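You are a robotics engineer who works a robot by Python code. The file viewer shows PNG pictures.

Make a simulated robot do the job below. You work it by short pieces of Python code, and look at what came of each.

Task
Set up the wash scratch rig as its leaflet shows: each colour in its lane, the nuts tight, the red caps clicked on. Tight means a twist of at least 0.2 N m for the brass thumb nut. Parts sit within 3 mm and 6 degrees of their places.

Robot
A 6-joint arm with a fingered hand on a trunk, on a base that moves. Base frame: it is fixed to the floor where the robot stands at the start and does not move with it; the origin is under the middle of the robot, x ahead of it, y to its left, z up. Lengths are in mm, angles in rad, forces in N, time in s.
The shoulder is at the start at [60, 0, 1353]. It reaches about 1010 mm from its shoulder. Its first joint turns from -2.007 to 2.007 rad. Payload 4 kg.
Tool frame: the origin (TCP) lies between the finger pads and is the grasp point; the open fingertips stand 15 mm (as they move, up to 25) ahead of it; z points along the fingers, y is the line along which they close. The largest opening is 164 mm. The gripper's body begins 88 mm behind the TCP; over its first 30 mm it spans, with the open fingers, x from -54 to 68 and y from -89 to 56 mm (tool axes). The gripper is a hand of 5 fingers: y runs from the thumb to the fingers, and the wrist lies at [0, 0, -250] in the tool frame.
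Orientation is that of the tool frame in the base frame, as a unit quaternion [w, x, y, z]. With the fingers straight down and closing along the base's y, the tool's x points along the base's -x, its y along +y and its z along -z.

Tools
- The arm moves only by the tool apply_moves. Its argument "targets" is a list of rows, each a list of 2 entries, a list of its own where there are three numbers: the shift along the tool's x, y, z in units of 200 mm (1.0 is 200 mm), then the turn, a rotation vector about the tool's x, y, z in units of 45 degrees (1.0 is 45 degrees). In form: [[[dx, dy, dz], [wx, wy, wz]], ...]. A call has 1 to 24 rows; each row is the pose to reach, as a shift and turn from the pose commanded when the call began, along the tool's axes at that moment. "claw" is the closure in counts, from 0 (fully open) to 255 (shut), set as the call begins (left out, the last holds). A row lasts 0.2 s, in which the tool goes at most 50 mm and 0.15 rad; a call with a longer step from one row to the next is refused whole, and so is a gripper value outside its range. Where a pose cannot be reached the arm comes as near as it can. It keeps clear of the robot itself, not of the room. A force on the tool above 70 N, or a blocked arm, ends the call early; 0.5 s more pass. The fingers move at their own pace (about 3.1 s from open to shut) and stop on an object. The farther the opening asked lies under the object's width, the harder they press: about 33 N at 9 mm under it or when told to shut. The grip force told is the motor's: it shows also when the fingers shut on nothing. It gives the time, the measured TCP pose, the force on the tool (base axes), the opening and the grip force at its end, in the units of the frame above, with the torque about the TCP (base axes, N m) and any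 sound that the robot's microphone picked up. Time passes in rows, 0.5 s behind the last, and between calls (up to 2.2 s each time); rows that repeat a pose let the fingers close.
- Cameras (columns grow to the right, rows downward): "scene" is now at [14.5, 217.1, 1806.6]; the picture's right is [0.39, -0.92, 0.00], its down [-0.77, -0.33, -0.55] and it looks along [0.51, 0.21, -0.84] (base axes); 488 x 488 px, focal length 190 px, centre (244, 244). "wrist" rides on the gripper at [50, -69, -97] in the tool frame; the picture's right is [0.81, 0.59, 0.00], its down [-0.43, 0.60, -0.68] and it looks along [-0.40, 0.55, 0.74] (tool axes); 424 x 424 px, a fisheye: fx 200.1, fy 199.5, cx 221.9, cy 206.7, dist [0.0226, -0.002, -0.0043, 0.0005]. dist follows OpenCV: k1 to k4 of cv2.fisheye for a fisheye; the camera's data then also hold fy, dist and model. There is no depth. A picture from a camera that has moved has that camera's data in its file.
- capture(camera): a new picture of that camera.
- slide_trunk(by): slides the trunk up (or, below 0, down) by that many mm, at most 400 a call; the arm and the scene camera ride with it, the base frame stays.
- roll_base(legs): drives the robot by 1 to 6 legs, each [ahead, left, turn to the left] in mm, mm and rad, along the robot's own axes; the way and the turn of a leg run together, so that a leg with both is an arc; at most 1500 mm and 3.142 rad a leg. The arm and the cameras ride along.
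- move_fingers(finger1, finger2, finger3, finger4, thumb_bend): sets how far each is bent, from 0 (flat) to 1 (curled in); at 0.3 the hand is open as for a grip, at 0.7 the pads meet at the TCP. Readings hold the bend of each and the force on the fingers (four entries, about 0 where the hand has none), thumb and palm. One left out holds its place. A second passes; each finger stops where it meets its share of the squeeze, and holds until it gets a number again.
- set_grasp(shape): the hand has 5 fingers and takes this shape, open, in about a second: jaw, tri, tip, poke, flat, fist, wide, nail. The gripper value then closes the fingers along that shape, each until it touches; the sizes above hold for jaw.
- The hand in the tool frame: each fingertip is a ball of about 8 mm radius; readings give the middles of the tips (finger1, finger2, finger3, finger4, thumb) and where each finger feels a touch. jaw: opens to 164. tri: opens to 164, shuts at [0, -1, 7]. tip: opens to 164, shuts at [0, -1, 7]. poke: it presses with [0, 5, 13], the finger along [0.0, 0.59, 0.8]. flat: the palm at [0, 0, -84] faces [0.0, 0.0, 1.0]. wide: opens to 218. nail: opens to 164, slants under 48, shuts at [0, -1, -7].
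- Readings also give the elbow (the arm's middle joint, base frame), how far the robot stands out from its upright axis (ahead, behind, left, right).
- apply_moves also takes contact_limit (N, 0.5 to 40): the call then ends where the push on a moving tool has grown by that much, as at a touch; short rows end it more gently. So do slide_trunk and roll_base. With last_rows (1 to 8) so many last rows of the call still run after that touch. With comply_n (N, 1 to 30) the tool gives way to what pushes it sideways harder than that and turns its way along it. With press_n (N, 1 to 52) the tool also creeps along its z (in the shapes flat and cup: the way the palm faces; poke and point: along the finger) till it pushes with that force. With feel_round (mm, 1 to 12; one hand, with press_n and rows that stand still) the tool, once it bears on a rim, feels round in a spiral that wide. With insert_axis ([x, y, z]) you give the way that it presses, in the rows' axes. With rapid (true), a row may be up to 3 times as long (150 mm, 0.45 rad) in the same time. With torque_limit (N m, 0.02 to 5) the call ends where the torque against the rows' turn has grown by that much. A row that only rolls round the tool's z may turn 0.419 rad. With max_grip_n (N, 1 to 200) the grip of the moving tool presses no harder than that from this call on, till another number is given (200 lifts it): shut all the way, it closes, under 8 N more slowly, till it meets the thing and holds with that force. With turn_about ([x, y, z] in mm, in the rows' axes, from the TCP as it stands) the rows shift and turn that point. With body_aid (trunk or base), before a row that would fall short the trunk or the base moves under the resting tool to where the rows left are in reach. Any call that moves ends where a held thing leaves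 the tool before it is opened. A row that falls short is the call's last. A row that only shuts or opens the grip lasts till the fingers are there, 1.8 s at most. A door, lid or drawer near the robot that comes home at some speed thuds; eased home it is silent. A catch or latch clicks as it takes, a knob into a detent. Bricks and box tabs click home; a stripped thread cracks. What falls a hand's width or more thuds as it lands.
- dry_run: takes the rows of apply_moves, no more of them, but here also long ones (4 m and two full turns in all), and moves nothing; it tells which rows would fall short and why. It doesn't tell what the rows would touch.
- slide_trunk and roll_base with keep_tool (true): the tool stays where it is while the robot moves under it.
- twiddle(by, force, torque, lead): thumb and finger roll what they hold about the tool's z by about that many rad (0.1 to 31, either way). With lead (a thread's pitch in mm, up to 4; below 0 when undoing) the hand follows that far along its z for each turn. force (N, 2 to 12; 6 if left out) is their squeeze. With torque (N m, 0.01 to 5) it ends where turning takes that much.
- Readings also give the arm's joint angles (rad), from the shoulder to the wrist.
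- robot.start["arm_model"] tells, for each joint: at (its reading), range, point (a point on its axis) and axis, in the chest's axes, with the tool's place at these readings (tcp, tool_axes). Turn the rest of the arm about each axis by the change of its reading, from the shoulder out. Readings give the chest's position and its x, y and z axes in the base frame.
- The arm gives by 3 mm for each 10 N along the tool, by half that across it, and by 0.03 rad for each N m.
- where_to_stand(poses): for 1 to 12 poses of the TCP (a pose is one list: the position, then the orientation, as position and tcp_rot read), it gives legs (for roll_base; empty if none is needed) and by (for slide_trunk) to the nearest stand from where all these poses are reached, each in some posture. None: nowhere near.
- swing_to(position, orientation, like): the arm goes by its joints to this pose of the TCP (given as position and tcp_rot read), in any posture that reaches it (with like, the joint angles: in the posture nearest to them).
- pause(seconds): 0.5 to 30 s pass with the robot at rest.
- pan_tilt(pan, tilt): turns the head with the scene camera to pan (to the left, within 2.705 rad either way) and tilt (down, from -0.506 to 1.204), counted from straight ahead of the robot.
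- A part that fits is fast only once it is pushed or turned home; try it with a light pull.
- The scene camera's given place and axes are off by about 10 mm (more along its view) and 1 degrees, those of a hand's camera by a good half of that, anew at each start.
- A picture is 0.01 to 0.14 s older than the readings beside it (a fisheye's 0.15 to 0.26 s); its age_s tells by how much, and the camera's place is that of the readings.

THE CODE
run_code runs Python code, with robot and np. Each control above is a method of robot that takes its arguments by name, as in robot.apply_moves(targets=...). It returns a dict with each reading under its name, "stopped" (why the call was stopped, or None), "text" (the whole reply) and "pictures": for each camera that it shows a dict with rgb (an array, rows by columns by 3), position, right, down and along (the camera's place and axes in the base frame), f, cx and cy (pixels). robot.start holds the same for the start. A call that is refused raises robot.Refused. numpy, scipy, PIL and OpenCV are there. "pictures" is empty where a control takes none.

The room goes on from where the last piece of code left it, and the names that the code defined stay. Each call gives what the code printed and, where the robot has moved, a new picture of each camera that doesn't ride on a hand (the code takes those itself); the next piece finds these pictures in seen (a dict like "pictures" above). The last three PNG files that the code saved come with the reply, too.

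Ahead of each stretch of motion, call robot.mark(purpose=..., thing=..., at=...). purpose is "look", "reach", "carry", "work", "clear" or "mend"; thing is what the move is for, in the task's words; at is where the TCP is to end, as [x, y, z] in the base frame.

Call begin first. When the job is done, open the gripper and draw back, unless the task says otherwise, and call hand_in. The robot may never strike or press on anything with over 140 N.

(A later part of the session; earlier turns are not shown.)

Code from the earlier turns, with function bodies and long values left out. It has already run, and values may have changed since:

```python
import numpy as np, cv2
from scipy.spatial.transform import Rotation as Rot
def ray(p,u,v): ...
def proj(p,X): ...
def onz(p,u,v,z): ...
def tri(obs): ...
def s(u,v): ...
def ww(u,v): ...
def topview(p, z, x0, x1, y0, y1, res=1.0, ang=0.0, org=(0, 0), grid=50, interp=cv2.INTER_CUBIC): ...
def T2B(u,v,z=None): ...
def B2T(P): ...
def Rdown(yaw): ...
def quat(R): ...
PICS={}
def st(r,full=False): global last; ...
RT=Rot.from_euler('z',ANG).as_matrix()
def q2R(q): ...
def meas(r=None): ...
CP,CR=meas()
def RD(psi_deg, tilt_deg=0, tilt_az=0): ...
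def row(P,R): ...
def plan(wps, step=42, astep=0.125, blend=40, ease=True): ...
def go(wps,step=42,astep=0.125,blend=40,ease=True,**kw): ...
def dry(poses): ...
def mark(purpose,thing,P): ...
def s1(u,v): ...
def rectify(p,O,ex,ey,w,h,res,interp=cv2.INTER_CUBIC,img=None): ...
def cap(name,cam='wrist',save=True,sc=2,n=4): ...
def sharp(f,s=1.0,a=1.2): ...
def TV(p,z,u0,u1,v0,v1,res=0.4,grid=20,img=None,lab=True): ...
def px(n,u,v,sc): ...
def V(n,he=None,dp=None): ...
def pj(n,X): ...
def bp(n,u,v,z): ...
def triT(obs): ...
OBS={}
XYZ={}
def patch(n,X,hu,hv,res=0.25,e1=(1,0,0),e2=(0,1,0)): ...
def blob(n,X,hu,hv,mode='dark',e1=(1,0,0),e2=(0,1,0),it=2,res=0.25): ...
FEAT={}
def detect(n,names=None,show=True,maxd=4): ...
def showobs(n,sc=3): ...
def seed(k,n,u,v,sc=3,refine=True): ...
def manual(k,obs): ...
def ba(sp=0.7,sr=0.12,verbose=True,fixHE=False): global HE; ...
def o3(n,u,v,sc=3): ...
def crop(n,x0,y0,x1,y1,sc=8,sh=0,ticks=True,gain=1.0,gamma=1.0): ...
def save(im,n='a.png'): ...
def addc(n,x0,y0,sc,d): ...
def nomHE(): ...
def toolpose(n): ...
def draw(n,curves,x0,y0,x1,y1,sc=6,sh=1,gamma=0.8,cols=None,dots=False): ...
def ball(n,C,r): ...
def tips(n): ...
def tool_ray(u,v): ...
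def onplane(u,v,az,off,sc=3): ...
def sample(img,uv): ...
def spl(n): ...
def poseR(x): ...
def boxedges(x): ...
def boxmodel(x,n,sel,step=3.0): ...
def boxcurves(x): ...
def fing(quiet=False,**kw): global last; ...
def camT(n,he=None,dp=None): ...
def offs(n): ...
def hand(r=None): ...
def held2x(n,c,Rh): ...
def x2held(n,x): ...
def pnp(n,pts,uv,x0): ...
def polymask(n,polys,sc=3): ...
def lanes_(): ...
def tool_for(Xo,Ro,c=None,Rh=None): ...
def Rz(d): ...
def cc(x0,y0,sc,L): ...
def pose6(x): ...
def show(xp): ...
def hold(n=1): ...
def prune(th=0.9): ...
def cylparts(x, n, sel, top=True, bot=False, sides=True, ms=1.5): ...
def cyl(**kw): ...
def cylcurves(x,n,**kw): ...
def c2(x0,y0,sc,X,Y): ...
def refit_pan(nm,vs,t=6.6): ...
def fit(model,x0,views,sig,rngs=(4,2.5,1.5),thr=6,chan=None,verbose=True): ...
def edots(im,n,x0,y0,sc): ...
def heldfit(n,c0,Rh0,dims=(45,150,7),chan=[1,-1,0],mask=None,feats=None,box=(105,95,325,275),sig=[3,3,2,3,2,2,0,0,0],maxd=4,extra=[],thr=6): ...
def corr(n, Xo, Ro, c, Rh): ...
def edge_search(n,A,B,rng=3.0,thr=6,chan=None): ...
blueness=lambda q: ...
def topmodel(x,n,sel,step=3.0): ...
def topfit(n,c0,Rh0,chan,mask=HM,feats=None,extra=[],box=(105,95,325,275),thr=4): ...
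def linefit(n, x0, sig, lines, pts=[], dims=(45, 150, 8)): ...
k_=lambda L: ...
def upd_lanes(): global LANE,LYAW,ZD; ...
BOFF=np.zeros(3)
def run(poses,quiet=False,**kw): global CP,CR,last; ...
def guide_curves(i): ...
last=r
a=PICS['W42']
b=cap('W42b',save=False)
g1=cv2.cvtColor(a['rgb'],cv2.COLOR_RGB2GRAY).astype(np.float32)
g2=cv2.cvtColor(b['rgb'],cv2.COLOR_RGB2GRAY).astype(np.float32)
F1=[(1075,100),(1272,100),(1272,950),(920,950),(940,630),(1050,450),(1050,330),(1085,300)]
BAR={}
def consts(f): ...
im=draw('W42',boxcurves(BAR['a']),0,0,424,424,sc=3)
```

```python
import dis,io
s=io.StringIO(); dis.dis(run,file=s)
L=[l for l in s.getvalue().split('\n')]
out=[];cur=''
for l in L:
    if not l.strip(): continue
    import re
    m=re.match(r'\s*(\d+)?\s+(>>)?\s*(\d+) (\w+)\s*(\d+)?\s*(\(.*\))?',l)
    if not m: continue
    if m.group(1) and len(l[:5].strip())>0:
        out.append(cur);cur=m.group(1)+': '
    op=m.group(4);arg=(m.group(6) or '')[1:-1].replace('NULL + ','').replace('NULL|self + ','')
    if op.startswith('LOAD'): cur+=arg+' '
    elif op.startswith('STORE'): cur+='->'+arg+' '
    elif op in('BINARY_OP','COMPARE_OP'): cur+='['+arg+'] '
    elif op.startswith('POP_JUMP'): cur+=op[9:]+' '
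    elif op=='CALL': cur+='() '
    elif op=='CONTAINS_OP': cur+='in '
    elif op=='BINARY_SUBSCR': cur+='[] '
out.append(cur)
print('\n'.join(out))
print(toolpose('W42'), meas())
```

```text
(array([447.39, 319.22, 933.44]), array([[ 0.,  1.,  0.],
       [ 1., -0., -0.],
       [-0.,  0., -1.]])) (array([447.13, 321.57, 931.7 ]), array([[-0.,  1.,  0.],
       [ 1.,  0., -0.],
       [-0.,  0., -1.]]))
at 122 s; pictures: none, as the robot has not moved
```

```python
def src(f):
    out=[];cur='';ln=None
    for i in dis.get_instructions(f):
        l=i.positions.lineno if hasattr(i,'positions') and i.positions else None
        if l!=ln and l is not None and (ln is None or l>ln):
            out.append(cur);cur=f'{l}: ';ln=l
        op=i.opname;arg=i.argrepr.replace('NULL + ','').replace('NULL|self + ','').replace(' + NULL|self','').replace(' + NULL','')
        if op.startswith('LOAD'): cur+=arg+' '
        elif op.startswith('STORE'): cur+='->'+arg+' '
        elif op in('BINARY_OP','COMPARE_OP'): cur+='['+arg+'] '
        elif op.startswith('POP_JUMP'): cur+=op[9:]+' '
        elif op=='CALL': cur+='() '
        elif op=='CONTAINS_OP': cur+='in '
        elif op=='BINARY_SUBSCR': cur+='[] '
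    out.append(cur);print('\n'.join(out))
src(run); src(row); src(meas)
```

```text
4: 
6: int np ceil len poses () 24 [/] () () ->nc int np ceil len poses () nc [/] () () ->per 
7: range 0 len poses () per () ->i 
8: poses, i i, per [+] ->ch 
9: robot apply_moves () 'targets' ch P R ->P, R row P, R () ->R ->P kw ->r, r ->last meas r () ->mp, mR 
10: r 'stopped' [] IF_FALSE "row's line" r 'stopped' [] in IF_FALSE 'press_n' kw in IF_FALSE 
11: CP ch q ->q, q 0 [] ->q [+] ->pts int re search 'row (\\d+)' r 'stopped' [] () group 1 () () ->k None ->best 
12: range 0 min k len ch () () () ->j 
13: pts j 1 [+] [] pts j [] [-] ->d np clip mp BOFF [-] pts j [] [-] d [@] max d d [@] 1e-09 () [/] 0 1 () ->w pts j [] w d [*] [+] ->q np linalg norm q, mp [-] BOFF [+] () ->e 
14: best IF_NONE e best 0 [] [bool(<=)] IF_TRUE e q j ->best 
15: best 1 [] ->CP ch, best 2 [] [] 1 [] ->Rr Rot from_matrix Rr T mR [@] () magnitude () 0.02 [bool(<)] IF_FALSE Rr mR ->CR 
16: r 'stopped' [] IF_TRUE 'press_n' kw in IF_FALSE 'feel_round' kw in IF_FALSE 'comply_n' kw in IF_FALSE 
17: 'insert_axis' kw in IF_FALSE ch -1 [] 1 [] None None 2 [] CR np array kw 'insert_axis' [] float () [@] ->ax 
18: RT T np array r 'ft_force' [] () [@] ->F ch -1 [] 1 [] copy () ->CR ch -1 [] 0 [] ax mp BOFF [-] ch -1 [] 0 [] [-] ax [@] [*] [+] ->CP 
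19: r 'stopped' [] IF_TRUE 'press_n' kw in IF_TRUE 'comply_n' kw in IF_FALSE 
20: mp BOFF [-] ->CP Rot from_matrix ch -1 [] 1 [] T mR [@] () magnitude () 0.015 [bool(<)] IF_FALSE ch -1 [] 1 [] mR ->CR 
21: ch -1 [] 0 [] copy () ch -1 [] 1 [] copy () ->CP ->CR 
22: LOG append r 'time' [] CP copy () mp 'contact_limit' kw in r 'stopped' [] () 
23: r 'stopped' [] IF_TRUE 
24: quiet IF_TRUE 
25: print 't' r 'time' [] r 'stopped' [] IF_FALSE 'STOP' '' 'pos' mp 'err' mp CP [-] 'rerr' np degrees Rot from_matrix mR CR T [@] () as_rotvec () () 'F' RT T np array r 'ft_force' [] () [@] 'Tq' RT T np array r 'wrist_torque' [] () [@] 'w' r 'gripper_width' [] 'gf' r 'finger_force' [] () 
26: r 'text' [] split '\n' () l ->l l split ':' () 0 [] KNOWN in IF_TRUE l ->extra ->l 
27: extra IF_FALSE print '  ' extra () 
28: r ->R ->P ->q ->l 

15: 
16: list map float CR T np asarray P float () CP [-] [@] 200 [/] () () list map float Rot from_matrix CR T R [@] () as_rotvec () np pi 4 [/] [/] () () 

6: 
7: r IF_TRUE last ->r 
8: RT T np array r 'position' [] float () [@] RT T q2R r 'tcp_rot' [] () [@]
at 122 s; pictures: none, as the robot has not moved
```

```python
src(ba); src(camT); src(toolpose); src(detect); src(cap)
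print({k:type(v) for k,v in PICS['W42'].items()})
```

```text
25: 
27: OBS items () k o ->k, o len o () 2 [bool(>=)] IF_TRUE k ->ks ->k ->o sorted ks k n ->k OBS k [] ->n, n ->n ->k () ->ns 
28: ks ->k 
29: k XYZ in IF_TRUE triT OBS k [] items () n uv ->n, uv n uv ->uv ->n () 0 [] XYZ k -> 
30: ns n i k ->n, n enumerate ks () i k ->i, k n OBS k [] in IF_TRUE i ->k ->i ->k ->i ->n ->idx ns n i ->n, n np array idx n [] i ->i OBS ks, i [] [] n [] ->i () ->i ->n ->ob 
31: enumerate ks () i k ->i, k k 0 [] 'ge' in IF_TRUE k 1 [] isdigit () IF_TRUE i ->k ->i ->gi 
32: ns n ->n, n camT n np zeros 6 () np zeros 6 () () ->n ->base 
33: ns <code object un at 0x7f45bc17f1b0, file "code13", line 33> ->un 
34: (False,) base gi idx ns ob sp sr un <code object res at 0x55c8e21ae610, file "code13", line 34> ->res 
43: np concatenate HE (1, 1, 1, 0.01, 0.01, 0.01) [/] ns n ->n DP get n np zeros 6 () () (1, 1, 1, 0.01, 0.01, 0.01) [/] ->n [+] ks k ->k XYZ k [] ->k [+] () ->x0 
44: least_squares res, x0 'lm' 30 len x0 () [*] ('method', 'max_nfev') ->s_ un s_ x () ->he, dp ->X, he ->HE 
45: enumerate ns () ->j ->n, dp j [] DP n -> 
46: enumerate ks () ->i, k X, i [] XYZ k -> 
47: np linalg inv s_ jac T s_ jac [@] () ->cov np sqrt np diag cov () () ->sd 
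48: print 'HE' he None 3 np degrees he 3 None () 'sd' sd None 3 np degrees sd 3 6 0.01 [*] () 'cost' s_ cost 'guide z' X gi 2 [] mean () () 
49: verbose IF_FALSE 
50: enumerate zip ns res s_ x True () () () ->j ->n ->r 
51: np linalg norm r reshape -1 2 () 1 ('axis',) 0.25 [*] ->e 
52: print n len e () 'rms %.2f' np sqrt e 2 [**] mean () () [%] 'dp' dp j None 3 [] np degrees dp j 3 None [] () np where e 0.8 [>] () 0 [] i ->i, ks idx n [] i [] [] round e i [] 1 () ->i () ->o ->k ->n ->k ->uv ->n ->k ->i ->k ->i ->n ->i ->i ->n ->k ->i ->n ->n ->k ->i 

3: 
4: PICS n [] ->p, he IF_NOT_NONE HE he ->he 
5: 'base' p in IF_FALSE 
6: RT T np array p 'position' [] () [@] ->o RT T np stack p 'right' [] p 'down' [] p 'along' [] 1 () [@] ->M 
7: np linalg svd M () ->U, _ ->Vt, U Vt [@] ->M 
8: p get 'model' () 'fisheye' [bool(==)] IF_FALSE 'R' p in IF_FALSE 
9: Rot from_matrix np array M M0 T [@] p 'R' [] () () mean () as_matrix () ->Rm 
10: 0.5 o, M M0 T [@] TN [@] [-] p 'tcp' [] [+] [*] ->P, P Rm TN [@] [+] ->o, Rm M0 [@] ->M 
11: o, M p 'base' -> 
12: p 'base' [] ->o, M 
13: p get 'model' () 'fisheye' [bool(==)] IF_FALSE 
14: o, M he None 3 [@] [+] ->o, M Rot from_rotvec he 3 None () as_matrix () [@] ->M 
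15: dp IF_NOT_NONE DP get n () dp ->dp 
16: dp IF_NONE 
17: p get 'tcp' o () ->c Rot from_rotvec dp 3 None () as_matrix () ->D, c D, o c [-] [@] [+] dp None 3 [+] ->o, D M [@] ->M 
18: o, M 

10: 
11: camT n () ->o, M M0 Rot from_rotvec HE 3 None () as_matrix () [@] ->Mc T0 M0 HE None 3 [@] [+] ->tc 
12: M, Mc T [@] ->R, o R, tc [@] [-] R 

56: 
57: ->got 
58: FEAT items () ->k, f 
59: names IF_FALSE k, names in IF_FALSE 
60: XYZ get k, f 0 [] () ->X0 blob n, X0 f 1 None ->b 
61: b IF_NOT_NONE np linalg norm b 1 [] X0 [-] () maxd [bool(<)] IF_TRUE 
62: b 0 [] OBS setdefault k () n -> got append k () 
63: got 

2: 
3: range n () i ->i robot capture cam ('camera',) 'pictures' [] cam [] ->ps ->i 
4: dict ps -1 [] () ->p np mean ps q ->q, q 'rgb' [] astype np float32 () ->q 0 () p 'f32' -> np clip p 'f32' [] 0.5 [+] 0 255 () astype np uint8 () p 'rgb' -> 
5: meas () p 'tcp' -> p 'R' -> CP copy () p 'cp' -> CR copy () p 'cr' -> last items () k v ->k, v k 'pictures' [bool(!=)] IF_TRUE k, v ->v ->k p 'read' -> 
6: float np std ps 0 [] 'rgb' [] astype float () ps -1 [] 'rgb' [] [-] () () p 'sd' -> ps q ->q, q 'position' [] ->q p 'poss' -> 
7: p PICS name -> 
8: save IF_FALSE 
9: Image fromarray p 'rgb' [] () ->im, im resize im width sc [*] im height sc [*] Image LANCZOS () save name '.png' [+] () 
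10: p ->i ->q ->v ->k ->q 
{'position': <class 'numpy.ndarray'>, 'right': <class 'numpy.ndarray'>, 'down': <class 'numpy.ndarray'>, 'along': <class 'numpy.ndarray'>, 'f': <class 'float'>, 'cx': <class 'float'>, 'cy': <class 'float'>, 'fy': <class 'float'>, 'dist': <class 'numpy.ndarray'>, 'model': <class 'str'>, 'age_s': <class 'float'>, 'rgb': <class 'numpy.ndarray'>, 'f32': <class 'numpy.ndarray'>, 'tcp': <class 'numpy.ndarray'>, 'R': <class 'numpy.ndarray'>, 'cp': <class 'numpy.ndarray'>, 'cr': <class 'numpy.ndarray'>, 'read': <class 'dict'>, 'sd': <class 'float'>, 'poss': <class 'list'>, 'base': <class 'tuple'>, 'mask': <class 'numpy.ndarray'>, 'spl': <class 'numpy.ndarray'>}
at 122 s; pictures: none, as the robot has not moved
```

```python
def resync(n):
    global CP,CR,BOFF
    P,R=toolpose(n); CP=P.copy(); CR=R.copy(); BOFF=PICS[n]['tcp']-P
    print('resync',CP,'BOFF',BOFF)
resync('W42')
Pg=np.array([449.6,322.7,841.0]); Rg=RD(0.47)
mark('reach','clamp bar',Pg)
P0=CP.copy()
from scipy.spatial.transform import Slerp
def lin(P1,R1,n,ease=True):
    P0,R0=CP.copy(),CR.copy(); sl=Slerp([0,1],Rot.from_matrix([R0,R1])); out=[]
    for i in range(1,n+1):
        s=i/n; s=(3*s*s-2*s**3) if ease else s
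        out.append((P0+(np.asarray(P1)-P0)*s, sl(s).as_matrix()))
    return out
zs=np.r_[np.linspace(CP[2],868,13)[1:],[861,854,848,843.5,841]]
ps=[]
for i,z in enumerate(zs):
    s=min(1,(i+1)/8); ps.append((np.r_[P0[:2]+(Pg[:2]-P0[:2])*s,z],Slerp([0,1],Rot.from_matrix([CR,Rg]))(s).as_matrix()))
r=run(ps,claw=207)
cap('W43',sc=3); print(detect('W43',maxd=4)); hand()
save(draw('W43',boxcurves(BAR['a']),0,0,424,424,sc=3),'a.png')
```

```text
resync [447.39 319.22 933.44] BOFF [-0.27  2.35 -1.74]
t 125.6  pos [452.33 323.48 842.8 ] err [2.73 0.78 1.8 ] rerr [ 0.31 -0.08  0.06] F [-0.57  0.22  1.  ] Tq [-0.01 -0.03 -0.01] w 30.4 gf 0.0
   ['touch: [-, [17.3, 31.1, 3.8], [-19.3, 31.1, 3.6], -, -]']
['bh0', 'bh2']
tips [[113.1, -35.3, -10.6], [12.7, 17.7, 5.8], [-13.3, 18.1, 6.1], [-110.3, -36.3, -8.9], [-0.1, -22.9, 5.9]] bend [0.0, 0.63, 0.63, 0.0, 0.63] ff [0.1, 0.7, 0.5, 0.0, 0.0, 0.0]
at 126 s; pictures: scene, W43.png, a.png
```

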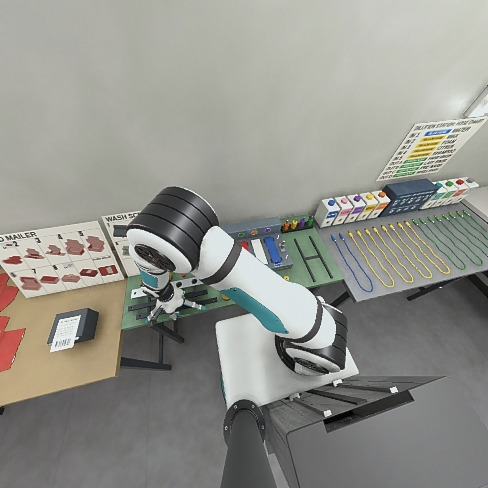

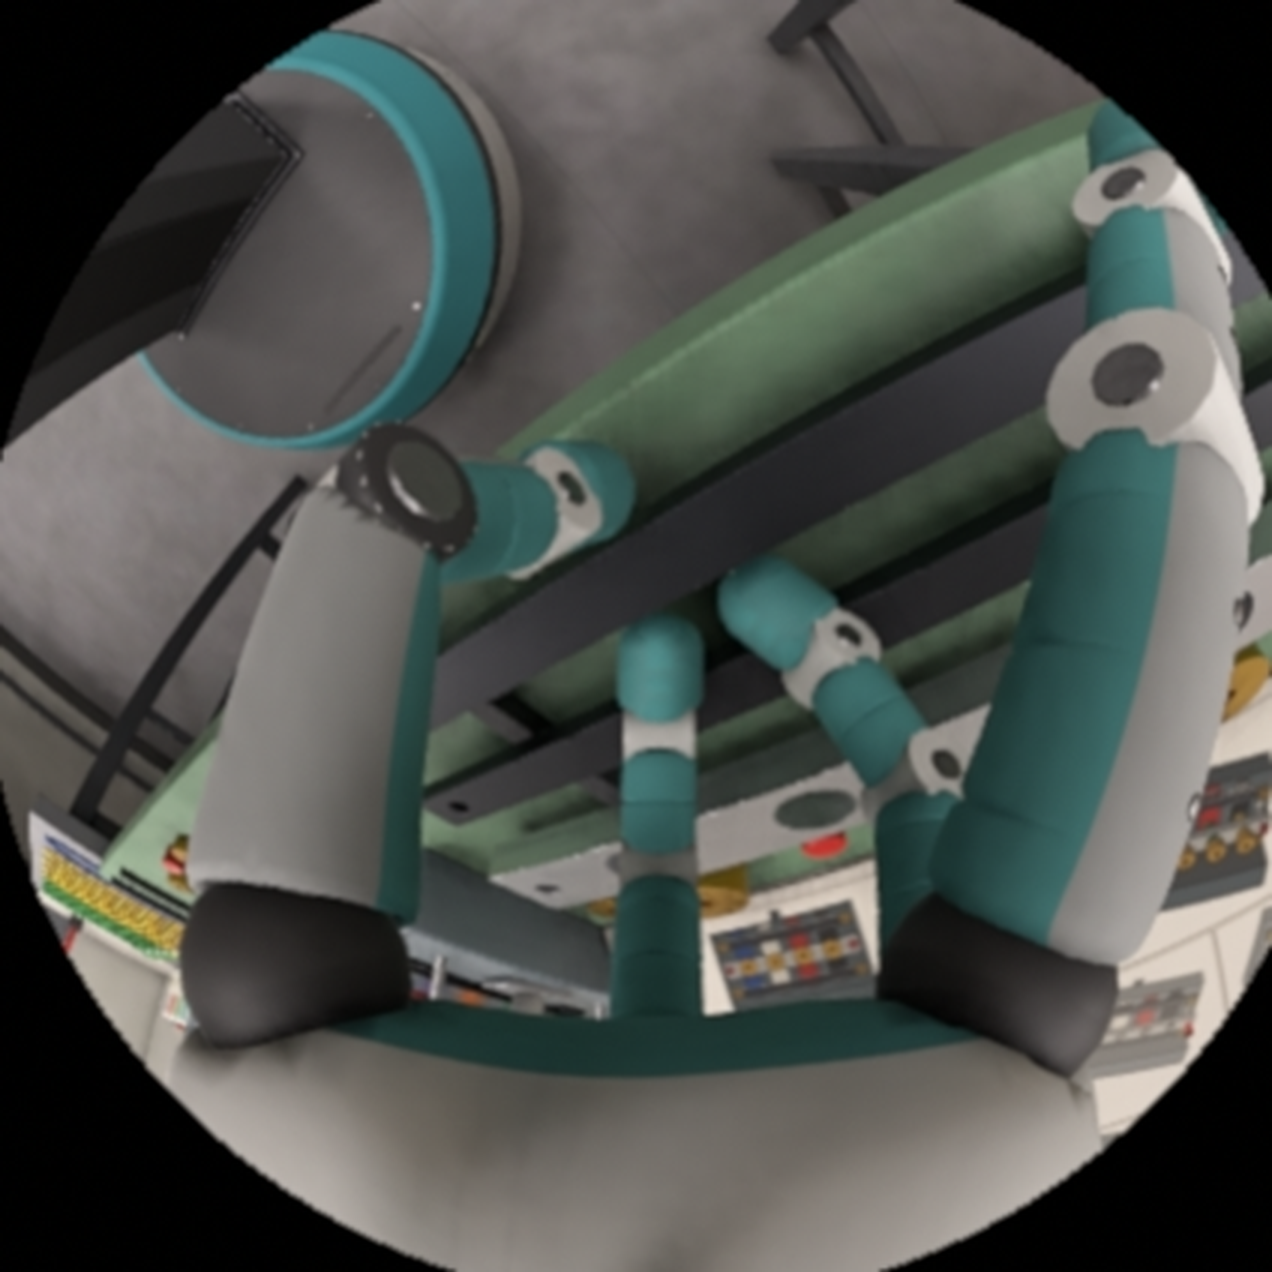

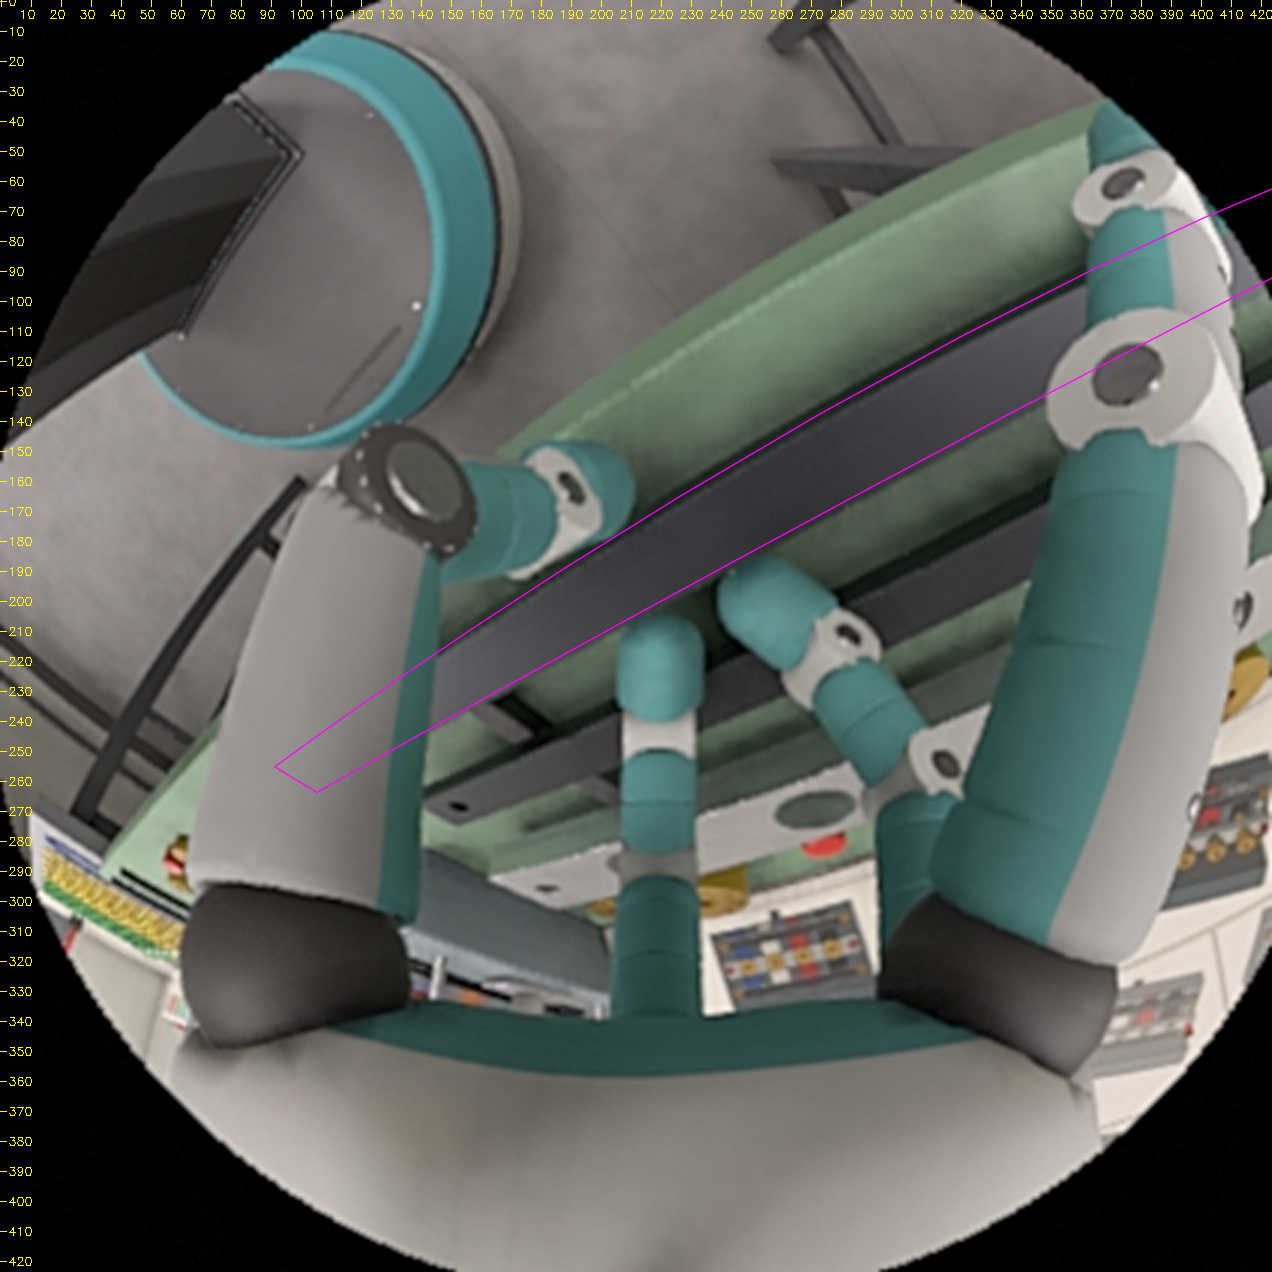

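```python
print(FEAT['rh0'],FEAT['bh0'],FEAT['ah0'],FEAT['ah1'])
seed('rh0','W43',459,807); seed('bh0','W43',546,888)
ba(sp=.7,sr=.1,verbose=False)
print(offs('W43'),toolpose('W43'))
im=draw('W43',boxcurves(BAR['a'])+boxcurves(BAR['r'])+boxcurves(BAR['b']),120,80,380,320,sc=5)
save(im,'a.png')
src(boxmodel); src(topmodel); src(fit)
```

```text
((492.5, 204.5, 838), 6, 6, 'dark') ((555, 195, 830), 9, 9, 'dark') ((450, 167, 838), 6, 6, 'dark') ((450, 477, 838), 6, 6, 'dark')
HE [2.32 1.29 3.95] [-0.73 -0.31 -0.19] sd [0.22 1.26 1.25] [0.04 0.05 0.05] cost 219.68131501587962 guide z 866.1413936639581
(array([1.78, 1.41, 1.5 ]), array([ 0.32, -0.09,  0.09])) (array([451.38, 324.11, 842.5 ]), array([[-0.01,  1.  ,  0.  ],
       [ 1.  ,  0.01,  0.01],
       [ 0.01,  0.  , -1.  ]]))

50: 
51: boxedges x () ->C, R 
52: sel IF_NOT_NONE 
53: camT n () ->o, _ ->out 
54: BE ->i, j ->f1, f2 
55: f1, f2 f ->f, R None None 'xyz' index f -1 [] () [] f 0 [] '-' [bool(==)] IF_FALSE -1 1 [*] o, C i [] [-] [@] 0 [>] ->vis ->f 
56: vis 0 [] vis 1 [] [bool(!=)] IF_TRUE 
57: np linalg norm C, i [] C, j [] [-] () ->L 
58: np arange 3 L 2.9 [-] step () L [/] ->w out append i, j w () 
59: np array out () 
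60: sel None None 0 [] astype int () ->i, sel None None 1 [] astype int () ->j, sel None None 2 3 [] ->w 
61: C, i [] 1 w [-] [*] C, j [] w [*] [+] C, i [] 0.99 w [-] [*] C, j [] w 0.01 [+] [*] [+] ->f 

2: 
3: boxedges x () ->C, R 
4: sel IF_NOT_NONE 
5: ->out 
6: BE None 4 ->i, j ->f1, f2 
7: np linalg norm C, i [] C, j [] [-] () ->L 
8: np arange 3 L 2.9 [-] step () L [/] ->w, out append i, j w () 
9: np array out () 
10: boxmodel x, n sel () 

2: 
3: np array x0 float () ->x0 x0 copy () ->x np array sig float () ->sig sig 0 [>] ->fr 
4: list rngs () rngs -1 [] [+] ->rng 
5: ->data rng, rngs -1 [] [bool(>)] IF_FALSE max 0.35 rng 2.5 [/] () 0.4 ->sc 
6: views ->n 
7: model x n None () ->sel model x n, sel () ->A, B edge_search n, A B, rng thr, chan () ->e, nn ->ok data append n, sel e, ok [] nn, ok [] ok V n () () 
8: (False,) data fr model sc sig x x0 <code object res at 0x55c8e2047860, file "code53", line 8> ->res 
15: least_squares res x fr [] () ->s_ s_ x x fr -> 
16: np zeros len x () () ->sd np sqrt np diag np linalg inv s_ jac T s_ jac [@] () () () sd fr -> 
17: data fit ->data sd fit ->sd 
18: verbose IF_FALSE print 'x' x 'sd' sd zip data res s_ x True () () d r ->d ->r d 0 [] len r () len r () IF_FALSE round float np median np abs r () () () 2 () None ->r ->d () 
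19: x ->r ->d
at 126 s; pictures: a.png
```

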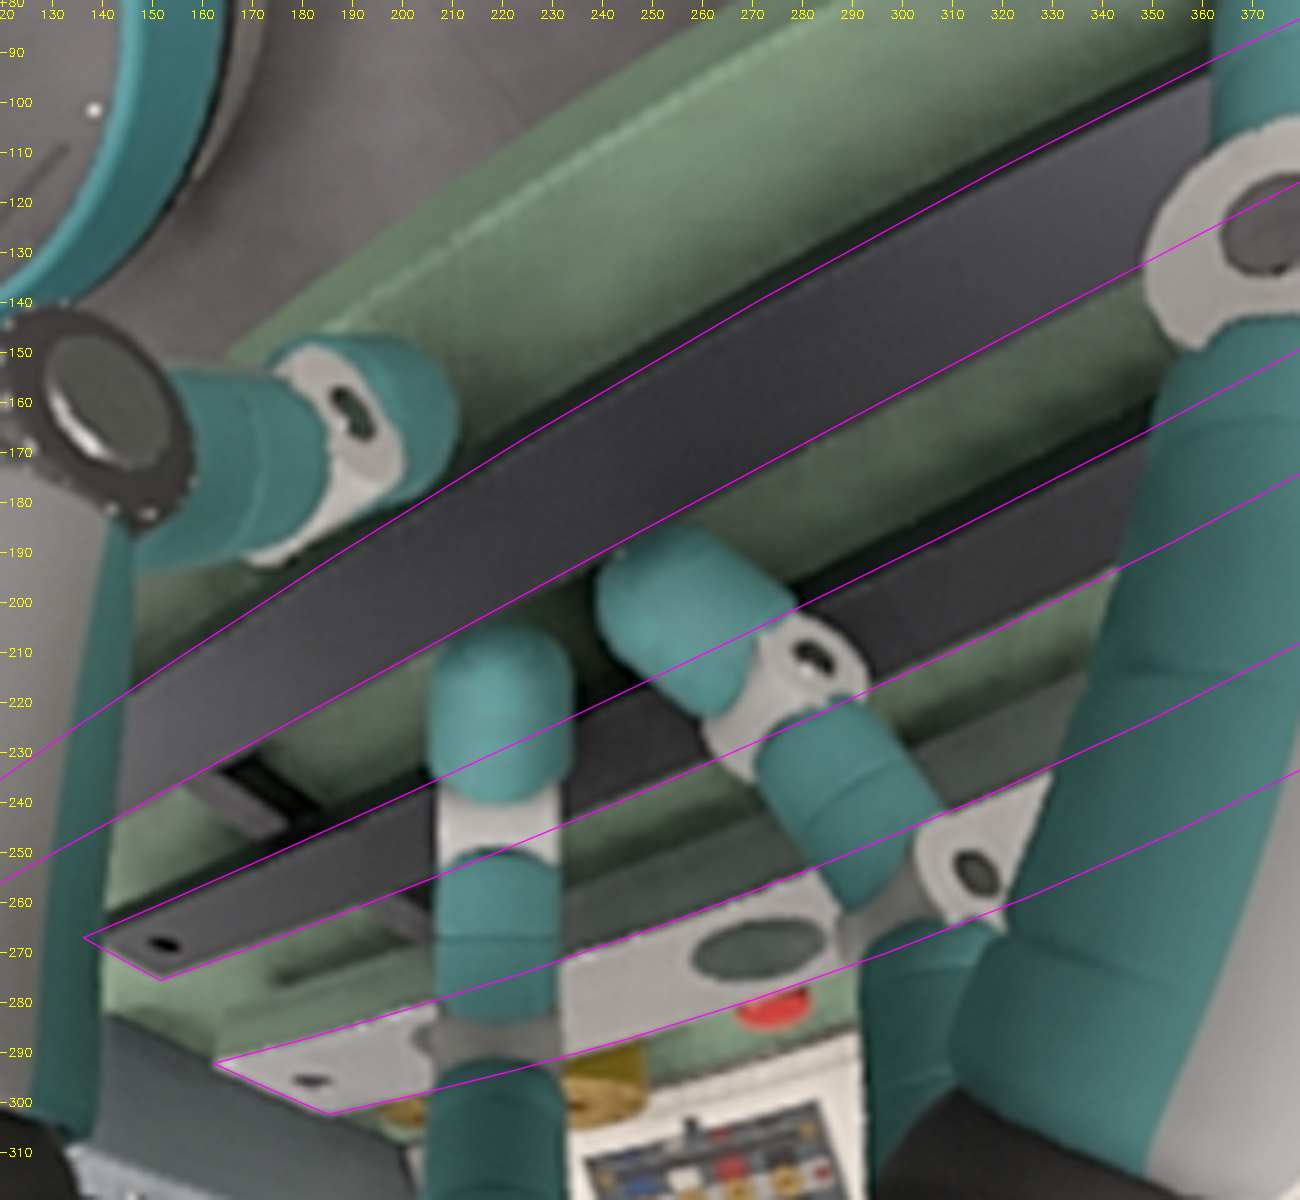

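```python
resync('W43')
Pg=np.array([449.2,323.2,840.6]); Rg=RD(0.47)
r=run(lin(Pg,Rg,2,False))
r=run(hold(4),claw=255,max_grip_n=22)
cap('W44',sc=3); hand()
seed('rh0','W44',459,807); seed('bh0','W44',546,888)
ba(sp=.7,sr=.1,verbose=False); print(offs('W44'),toolpose('W44')[0])
save(draw('W44',boxcurves(BAR['a'])+boxcurves(BAR['r'])+boxcurves(BAR['b']),0,0,424,424,sc=3),'a.png')
```

```text
resync [451.38 324.11 842.5 ] BOFF [ 0.95 -0.63  0.3 ]
t 126.3  pos [449.69 324.12 840.3 ] err [ 0.49  0.92 -0.3 ] rerr [-0.26 -0.01  0.06] F [-1.37 -0.93  1.2 ] Tq [ 0.01 -0.05 -0.01] w 30.5 gf 0.2
   ['touch: [-, [21.7, 34.3, 2.4], -, -, -]']
t 128.2  pos [451.09 323.75 839.3 ] err [ 1.89  0.55 -1.3 ] rerr [-0.31  0.08  0.06] F [-0.93  0.2   0.3 ] Tq [ 0.01 -0.04  0.01] w 20.4 gf 21.9
   ['mean force: [-0.13, -0.14, 0.34]', 'touch: [-, [7.3, 8.2, 5.9], [-7.7, 8.4, 6.1], -, [-0.3, -12.3, 4.0]]']
tips [[95.9, -31.2, 2.6], [7.9, 12.9, 4.8], [-8.4, 13.6, 5.3], [-95.5, -30.9, 1.7], [-0.1, -17.0, 6.2]] bend [0.2, 0.67, 0.67, 0.19, 0.65] ff [0.0, 10.7, 10.5, 0.1, 20.8, 0.1]
no refine rh0 W44
HE [2.34 1.05 4.16] [-0.73 -0.32 -0.18] sd [0.22 1.24 1.23] [0.04 0.05 0.05] cost 224.5226291593264 guide z 865.8169988947274
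(array([ 2.37,  0.05, -0.76]), array([-0.28,  0.08,  0.08])) [451.57 323.25 839.84]
at 128 s; pictures: scene, W44.png, a.png
```

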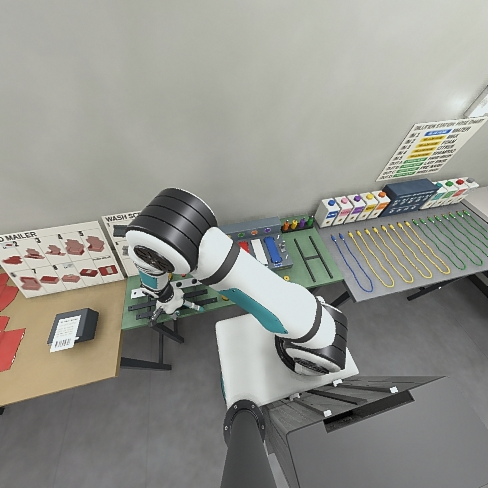

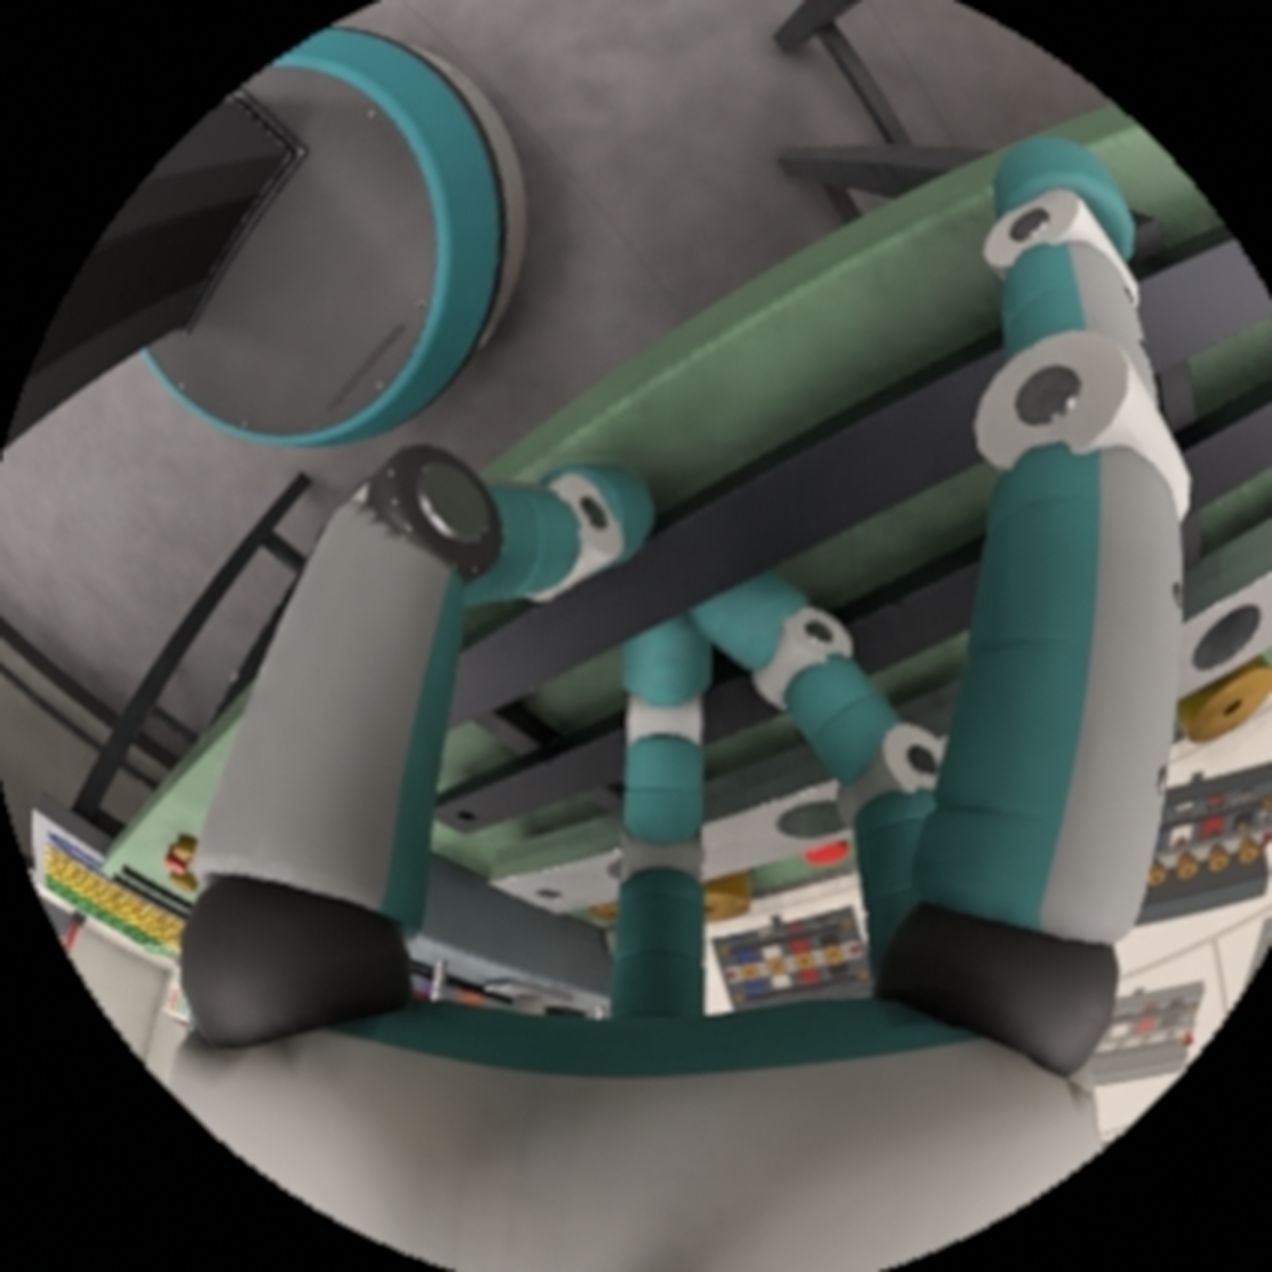

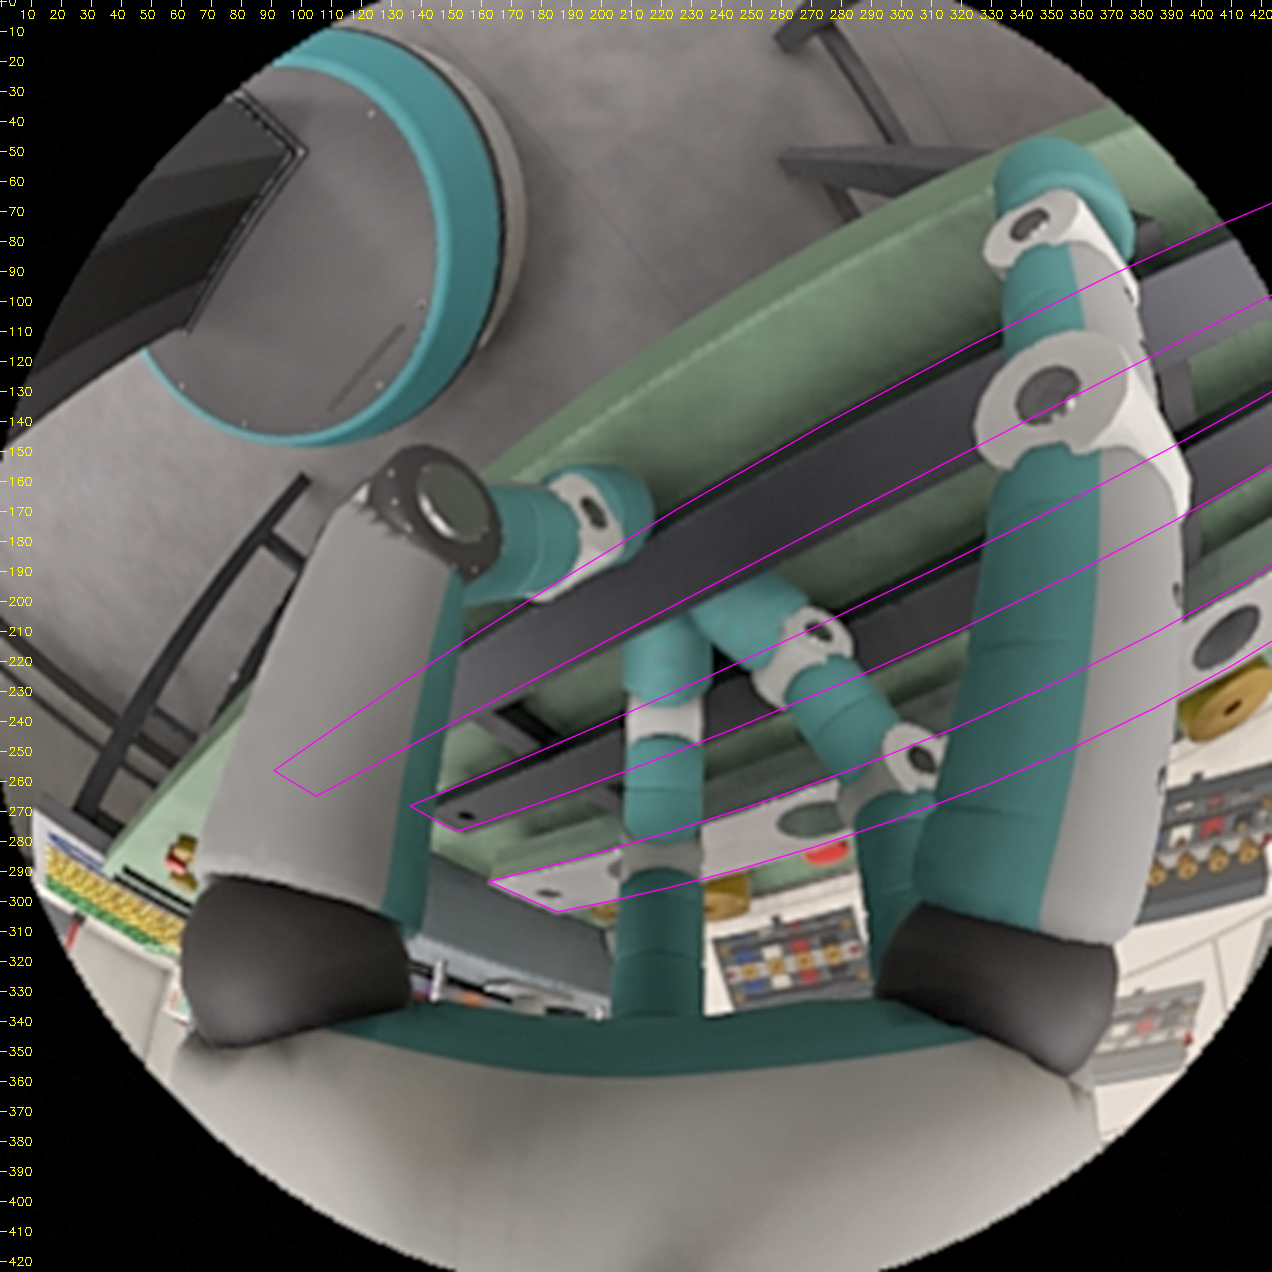

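```python
for k in ['rh0','bh0','bh2']:
    OBS[k].pop('W44',None)
for k in ['ah0','ah1','rh0']: FEAT.pop(k,None)
seed('bh0','W44',548,893); seed('w3','W44',1234,707)
ba(sp=.7,sr=.1,verbose=False); print(offs('W44'),toolpose('W44')[0])
F0=np.array(last['ft_force'])
resync('W44')
Ph=np.array([570.9,-52.2,917.0])
mark('carry','clamp bar',[570.9,-52.2,884])
r=go([(CP+[0,0,45],None),(np.r_[CP[:2]+[15,-25],925],None),((571,60,928),RD(0.45)),(Ph,RD(0.45))],step=34,blend=30)
cap('W45',sc=3); print(detect('W45',maxd=5)); hand()
ba(sp=.7,sr=.1,verbose=False); print(offs('W45'),toolpose('W45')[0])
```

```text
HE [2.32 1.04 4.17] [-0.73 -0.32 -0.19] sd [0.22 1.24 1.23] [0.04 0.05 0.05] cost 221.23943213996714 guide z 865.8316181017066
(array([ 2.04,  0.83, -1.01]), array([-0.25,  0.04,  0.09])) [451.24 324.03 839.59]
resync [451.24 324.03 839.59] BOFF [-0.14 -0.28 -0.29]
t 131.8  pos [570.37 -56.15 916.7 ] err [-0.53 -3.95 -0.3 ] rerr [0.24 0.27 0.08] F [-0.14 -0.04 -1.4 ] Tq [ 0.03 -0.01 -0.03] w 20.3 gf 21.8
   ['touch: [-, [8.9, 7.3, 4.6], [-8.5, 7.2, 6.8], -, [0.2, -13.8, 5.6]]']
['g010', 'st2', 'lab1', 'nA', 'nB', 'c1']
tips [[95.4, -31.7, 3.4], [8.8, 11.0, 3.9], [-8.6, 12.1, 6.5], [-94.7, -30.8, 3.2], [-0.5, -18.4, 5.5]] bend [0.2, 0.67, 0.67, 0.2, 0.65] ff [0.0, 11.9, 11.8, 0.0, 23.7, 0.1]
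HE [2.43 0.57 4.4 ] [-0.75 -0.33 -0.18] sd [0.22 1.23 1.23] [0.04 0.05 0.04] cost 245.58959945736072 guide z 865.4046096672313
(array([-1.28, -1.07, -1.31]), array([ 0.25,  0.28, -0.03])) [569.62 -53.27 915.69]
at 132 s; pictures: scene, W45.png
```

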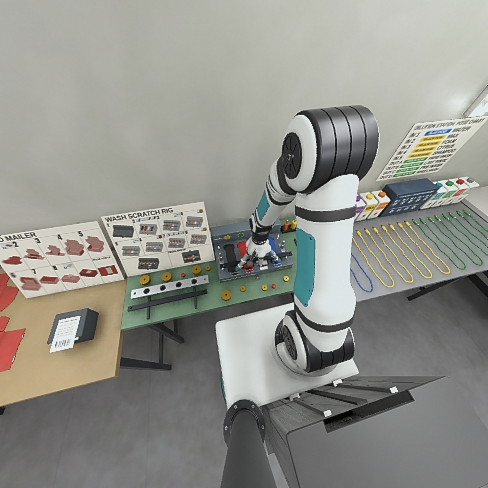

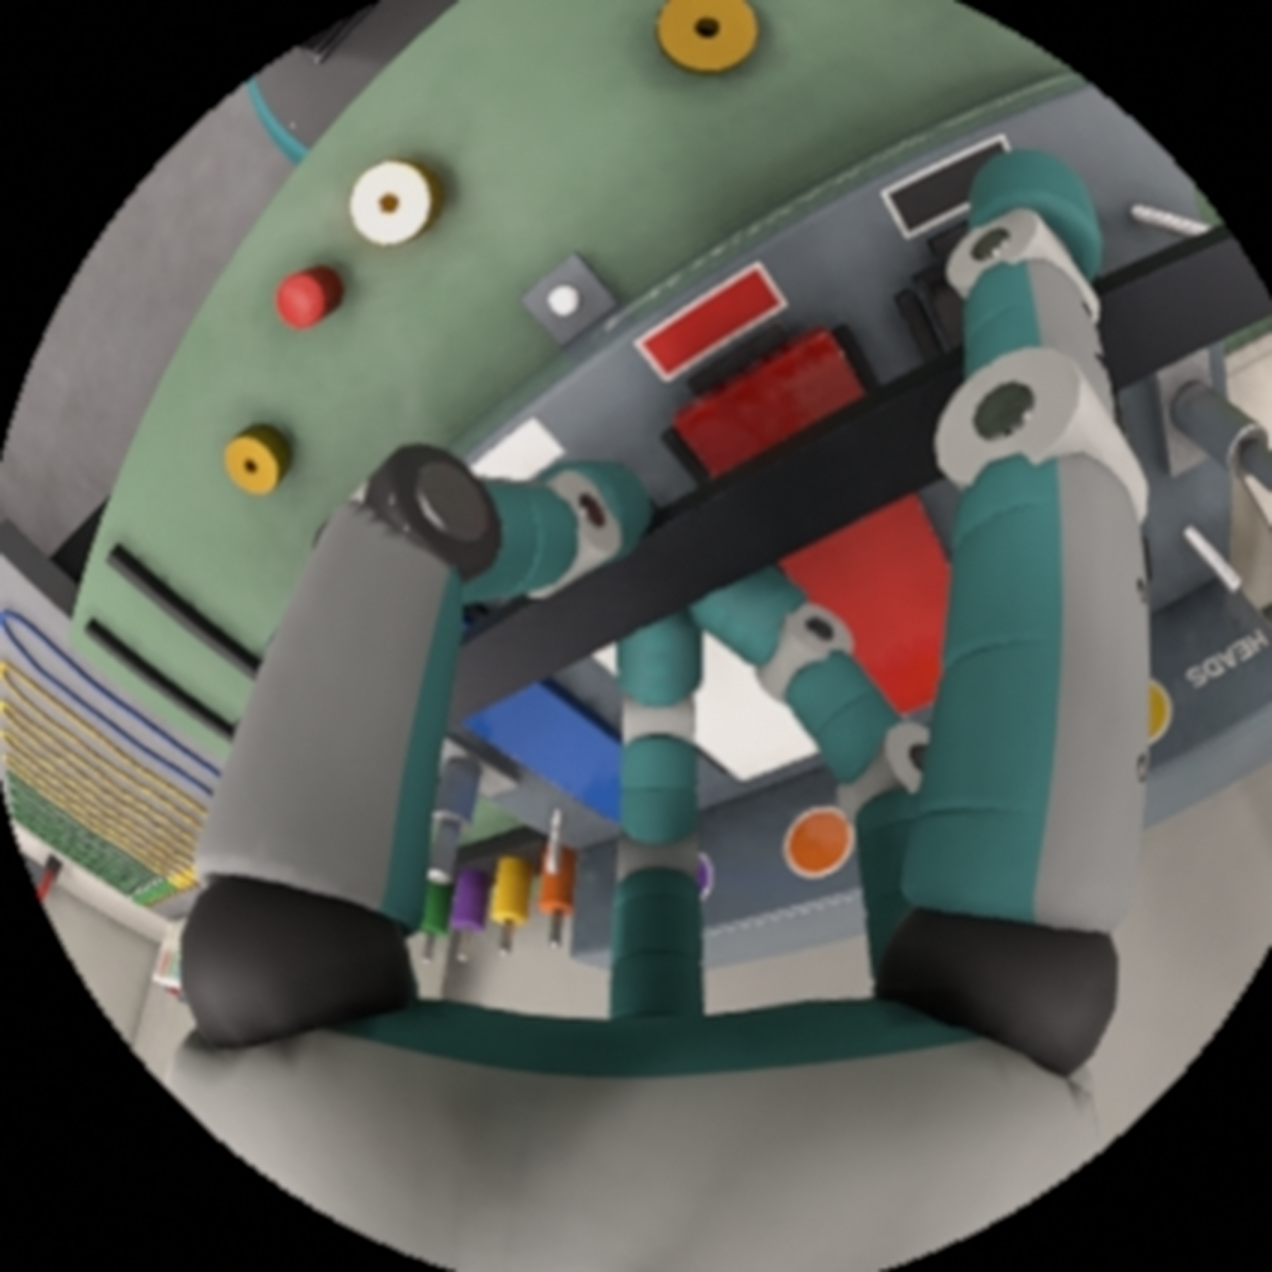

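```python
src(edge_search)
print(OBS['g010'].get('W45'), pj('W45',np.array([XYZ['g010']])))
im=crop('W45',340,30,424,150,sc=10,gamma=0.6); save(im,'a.png')
for k in ['sFL','sFR','sRL']: print(k,XYZ.get(k),OBS.get(k))
```

```text
2: 
3: pj n, A () ->a pj n, B () ->b, b a [-] ->t, t np linalg norm t 1 ('axis',) None None None [] 1e-09 [+] [/=] ->t np stack t None None 1 [] t None None 0 [] 1 () ->nn 
4: np arange rng 0.5 [-] rng 0.51 [+] 0.125 () ->ss, a None None None [] ss None None None None [] nn None None None [] [*] [+] ->uv 
5: sample spl n () uv () sample spl n () uv, t None None None [] 0.7 [*] [+] () [+] sample spl n () uv, t None None None [] 0.7 [*] [-] () [+] 3 [/] ->pr 
6: callable chan () IF_FALSE chan pr () (Ellipsis, None) [] ->pr 
7: chan IF_NONE pr np array chan float () [@] (Ellipsis, None) [] ->pr 
8: np linalg norm pr None None 8 None [] pr None None None -8 [] [-] 2 ('axis',) ->g, ss 4 -4 ->sc 
9: g np exp -0.5 sc, rng 1.2 [*] [/] 2 [**] [*] () [*] ->gw, gw argmax 1 () ->i np arange len a () () ->N 
10: range 6 () ->_ 
11: np minimum i 1 [+] len sc () 1 [-] () ->ip np maximum i 1 [-] 0 () ->im np where g N ip [] g N i [] [>] ip np where g N im [] g N i [] [>] im i () () ->i 
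12: g N i [] thr [>] i 0 [>] [&] i len sc () 1 [-] [<] [&] np hypot a None None 0 [] 221.9 [-] a None None 1 [] 206.7 [-] () 224 [<] [&] a min 1 () 3 [>] [&] a max 1 () 420 [<] [&] ->ok 
13: PICS n [] get 'mask' () ->m 
14: m IF_NONE ok m np clip a None None 1 [] round () astype int () 0 423 () np clip a None None 0 [] round () astype int () 0 423 () [] [&=] ->ok 
15: a, sc i [] None None None [] nn [*] [+] nn ok 
[382.48 186.4 ] [[381.46 186.43]]
sFL [567.9  102.22 898.1 ] {'W3': array([137.19,  36.81]), 'W4': array([347.31,  64.19])}
sFR [ 570.22 -207.64  895.38] {'W24': array([206.25, 105.58]), 'W25': array([202.58, 109.08]), 'W29': array([211.42,  84.08]), 'W1': array([238.08,  57.75]), 'W38': array([259.33, 291.67])}
sRL [693.28 103.18 895.21] {'W32': array([322.08,  30.92]), 'W3': array([157.31, 129.56])}
at 132 s; pictures: a.png
```

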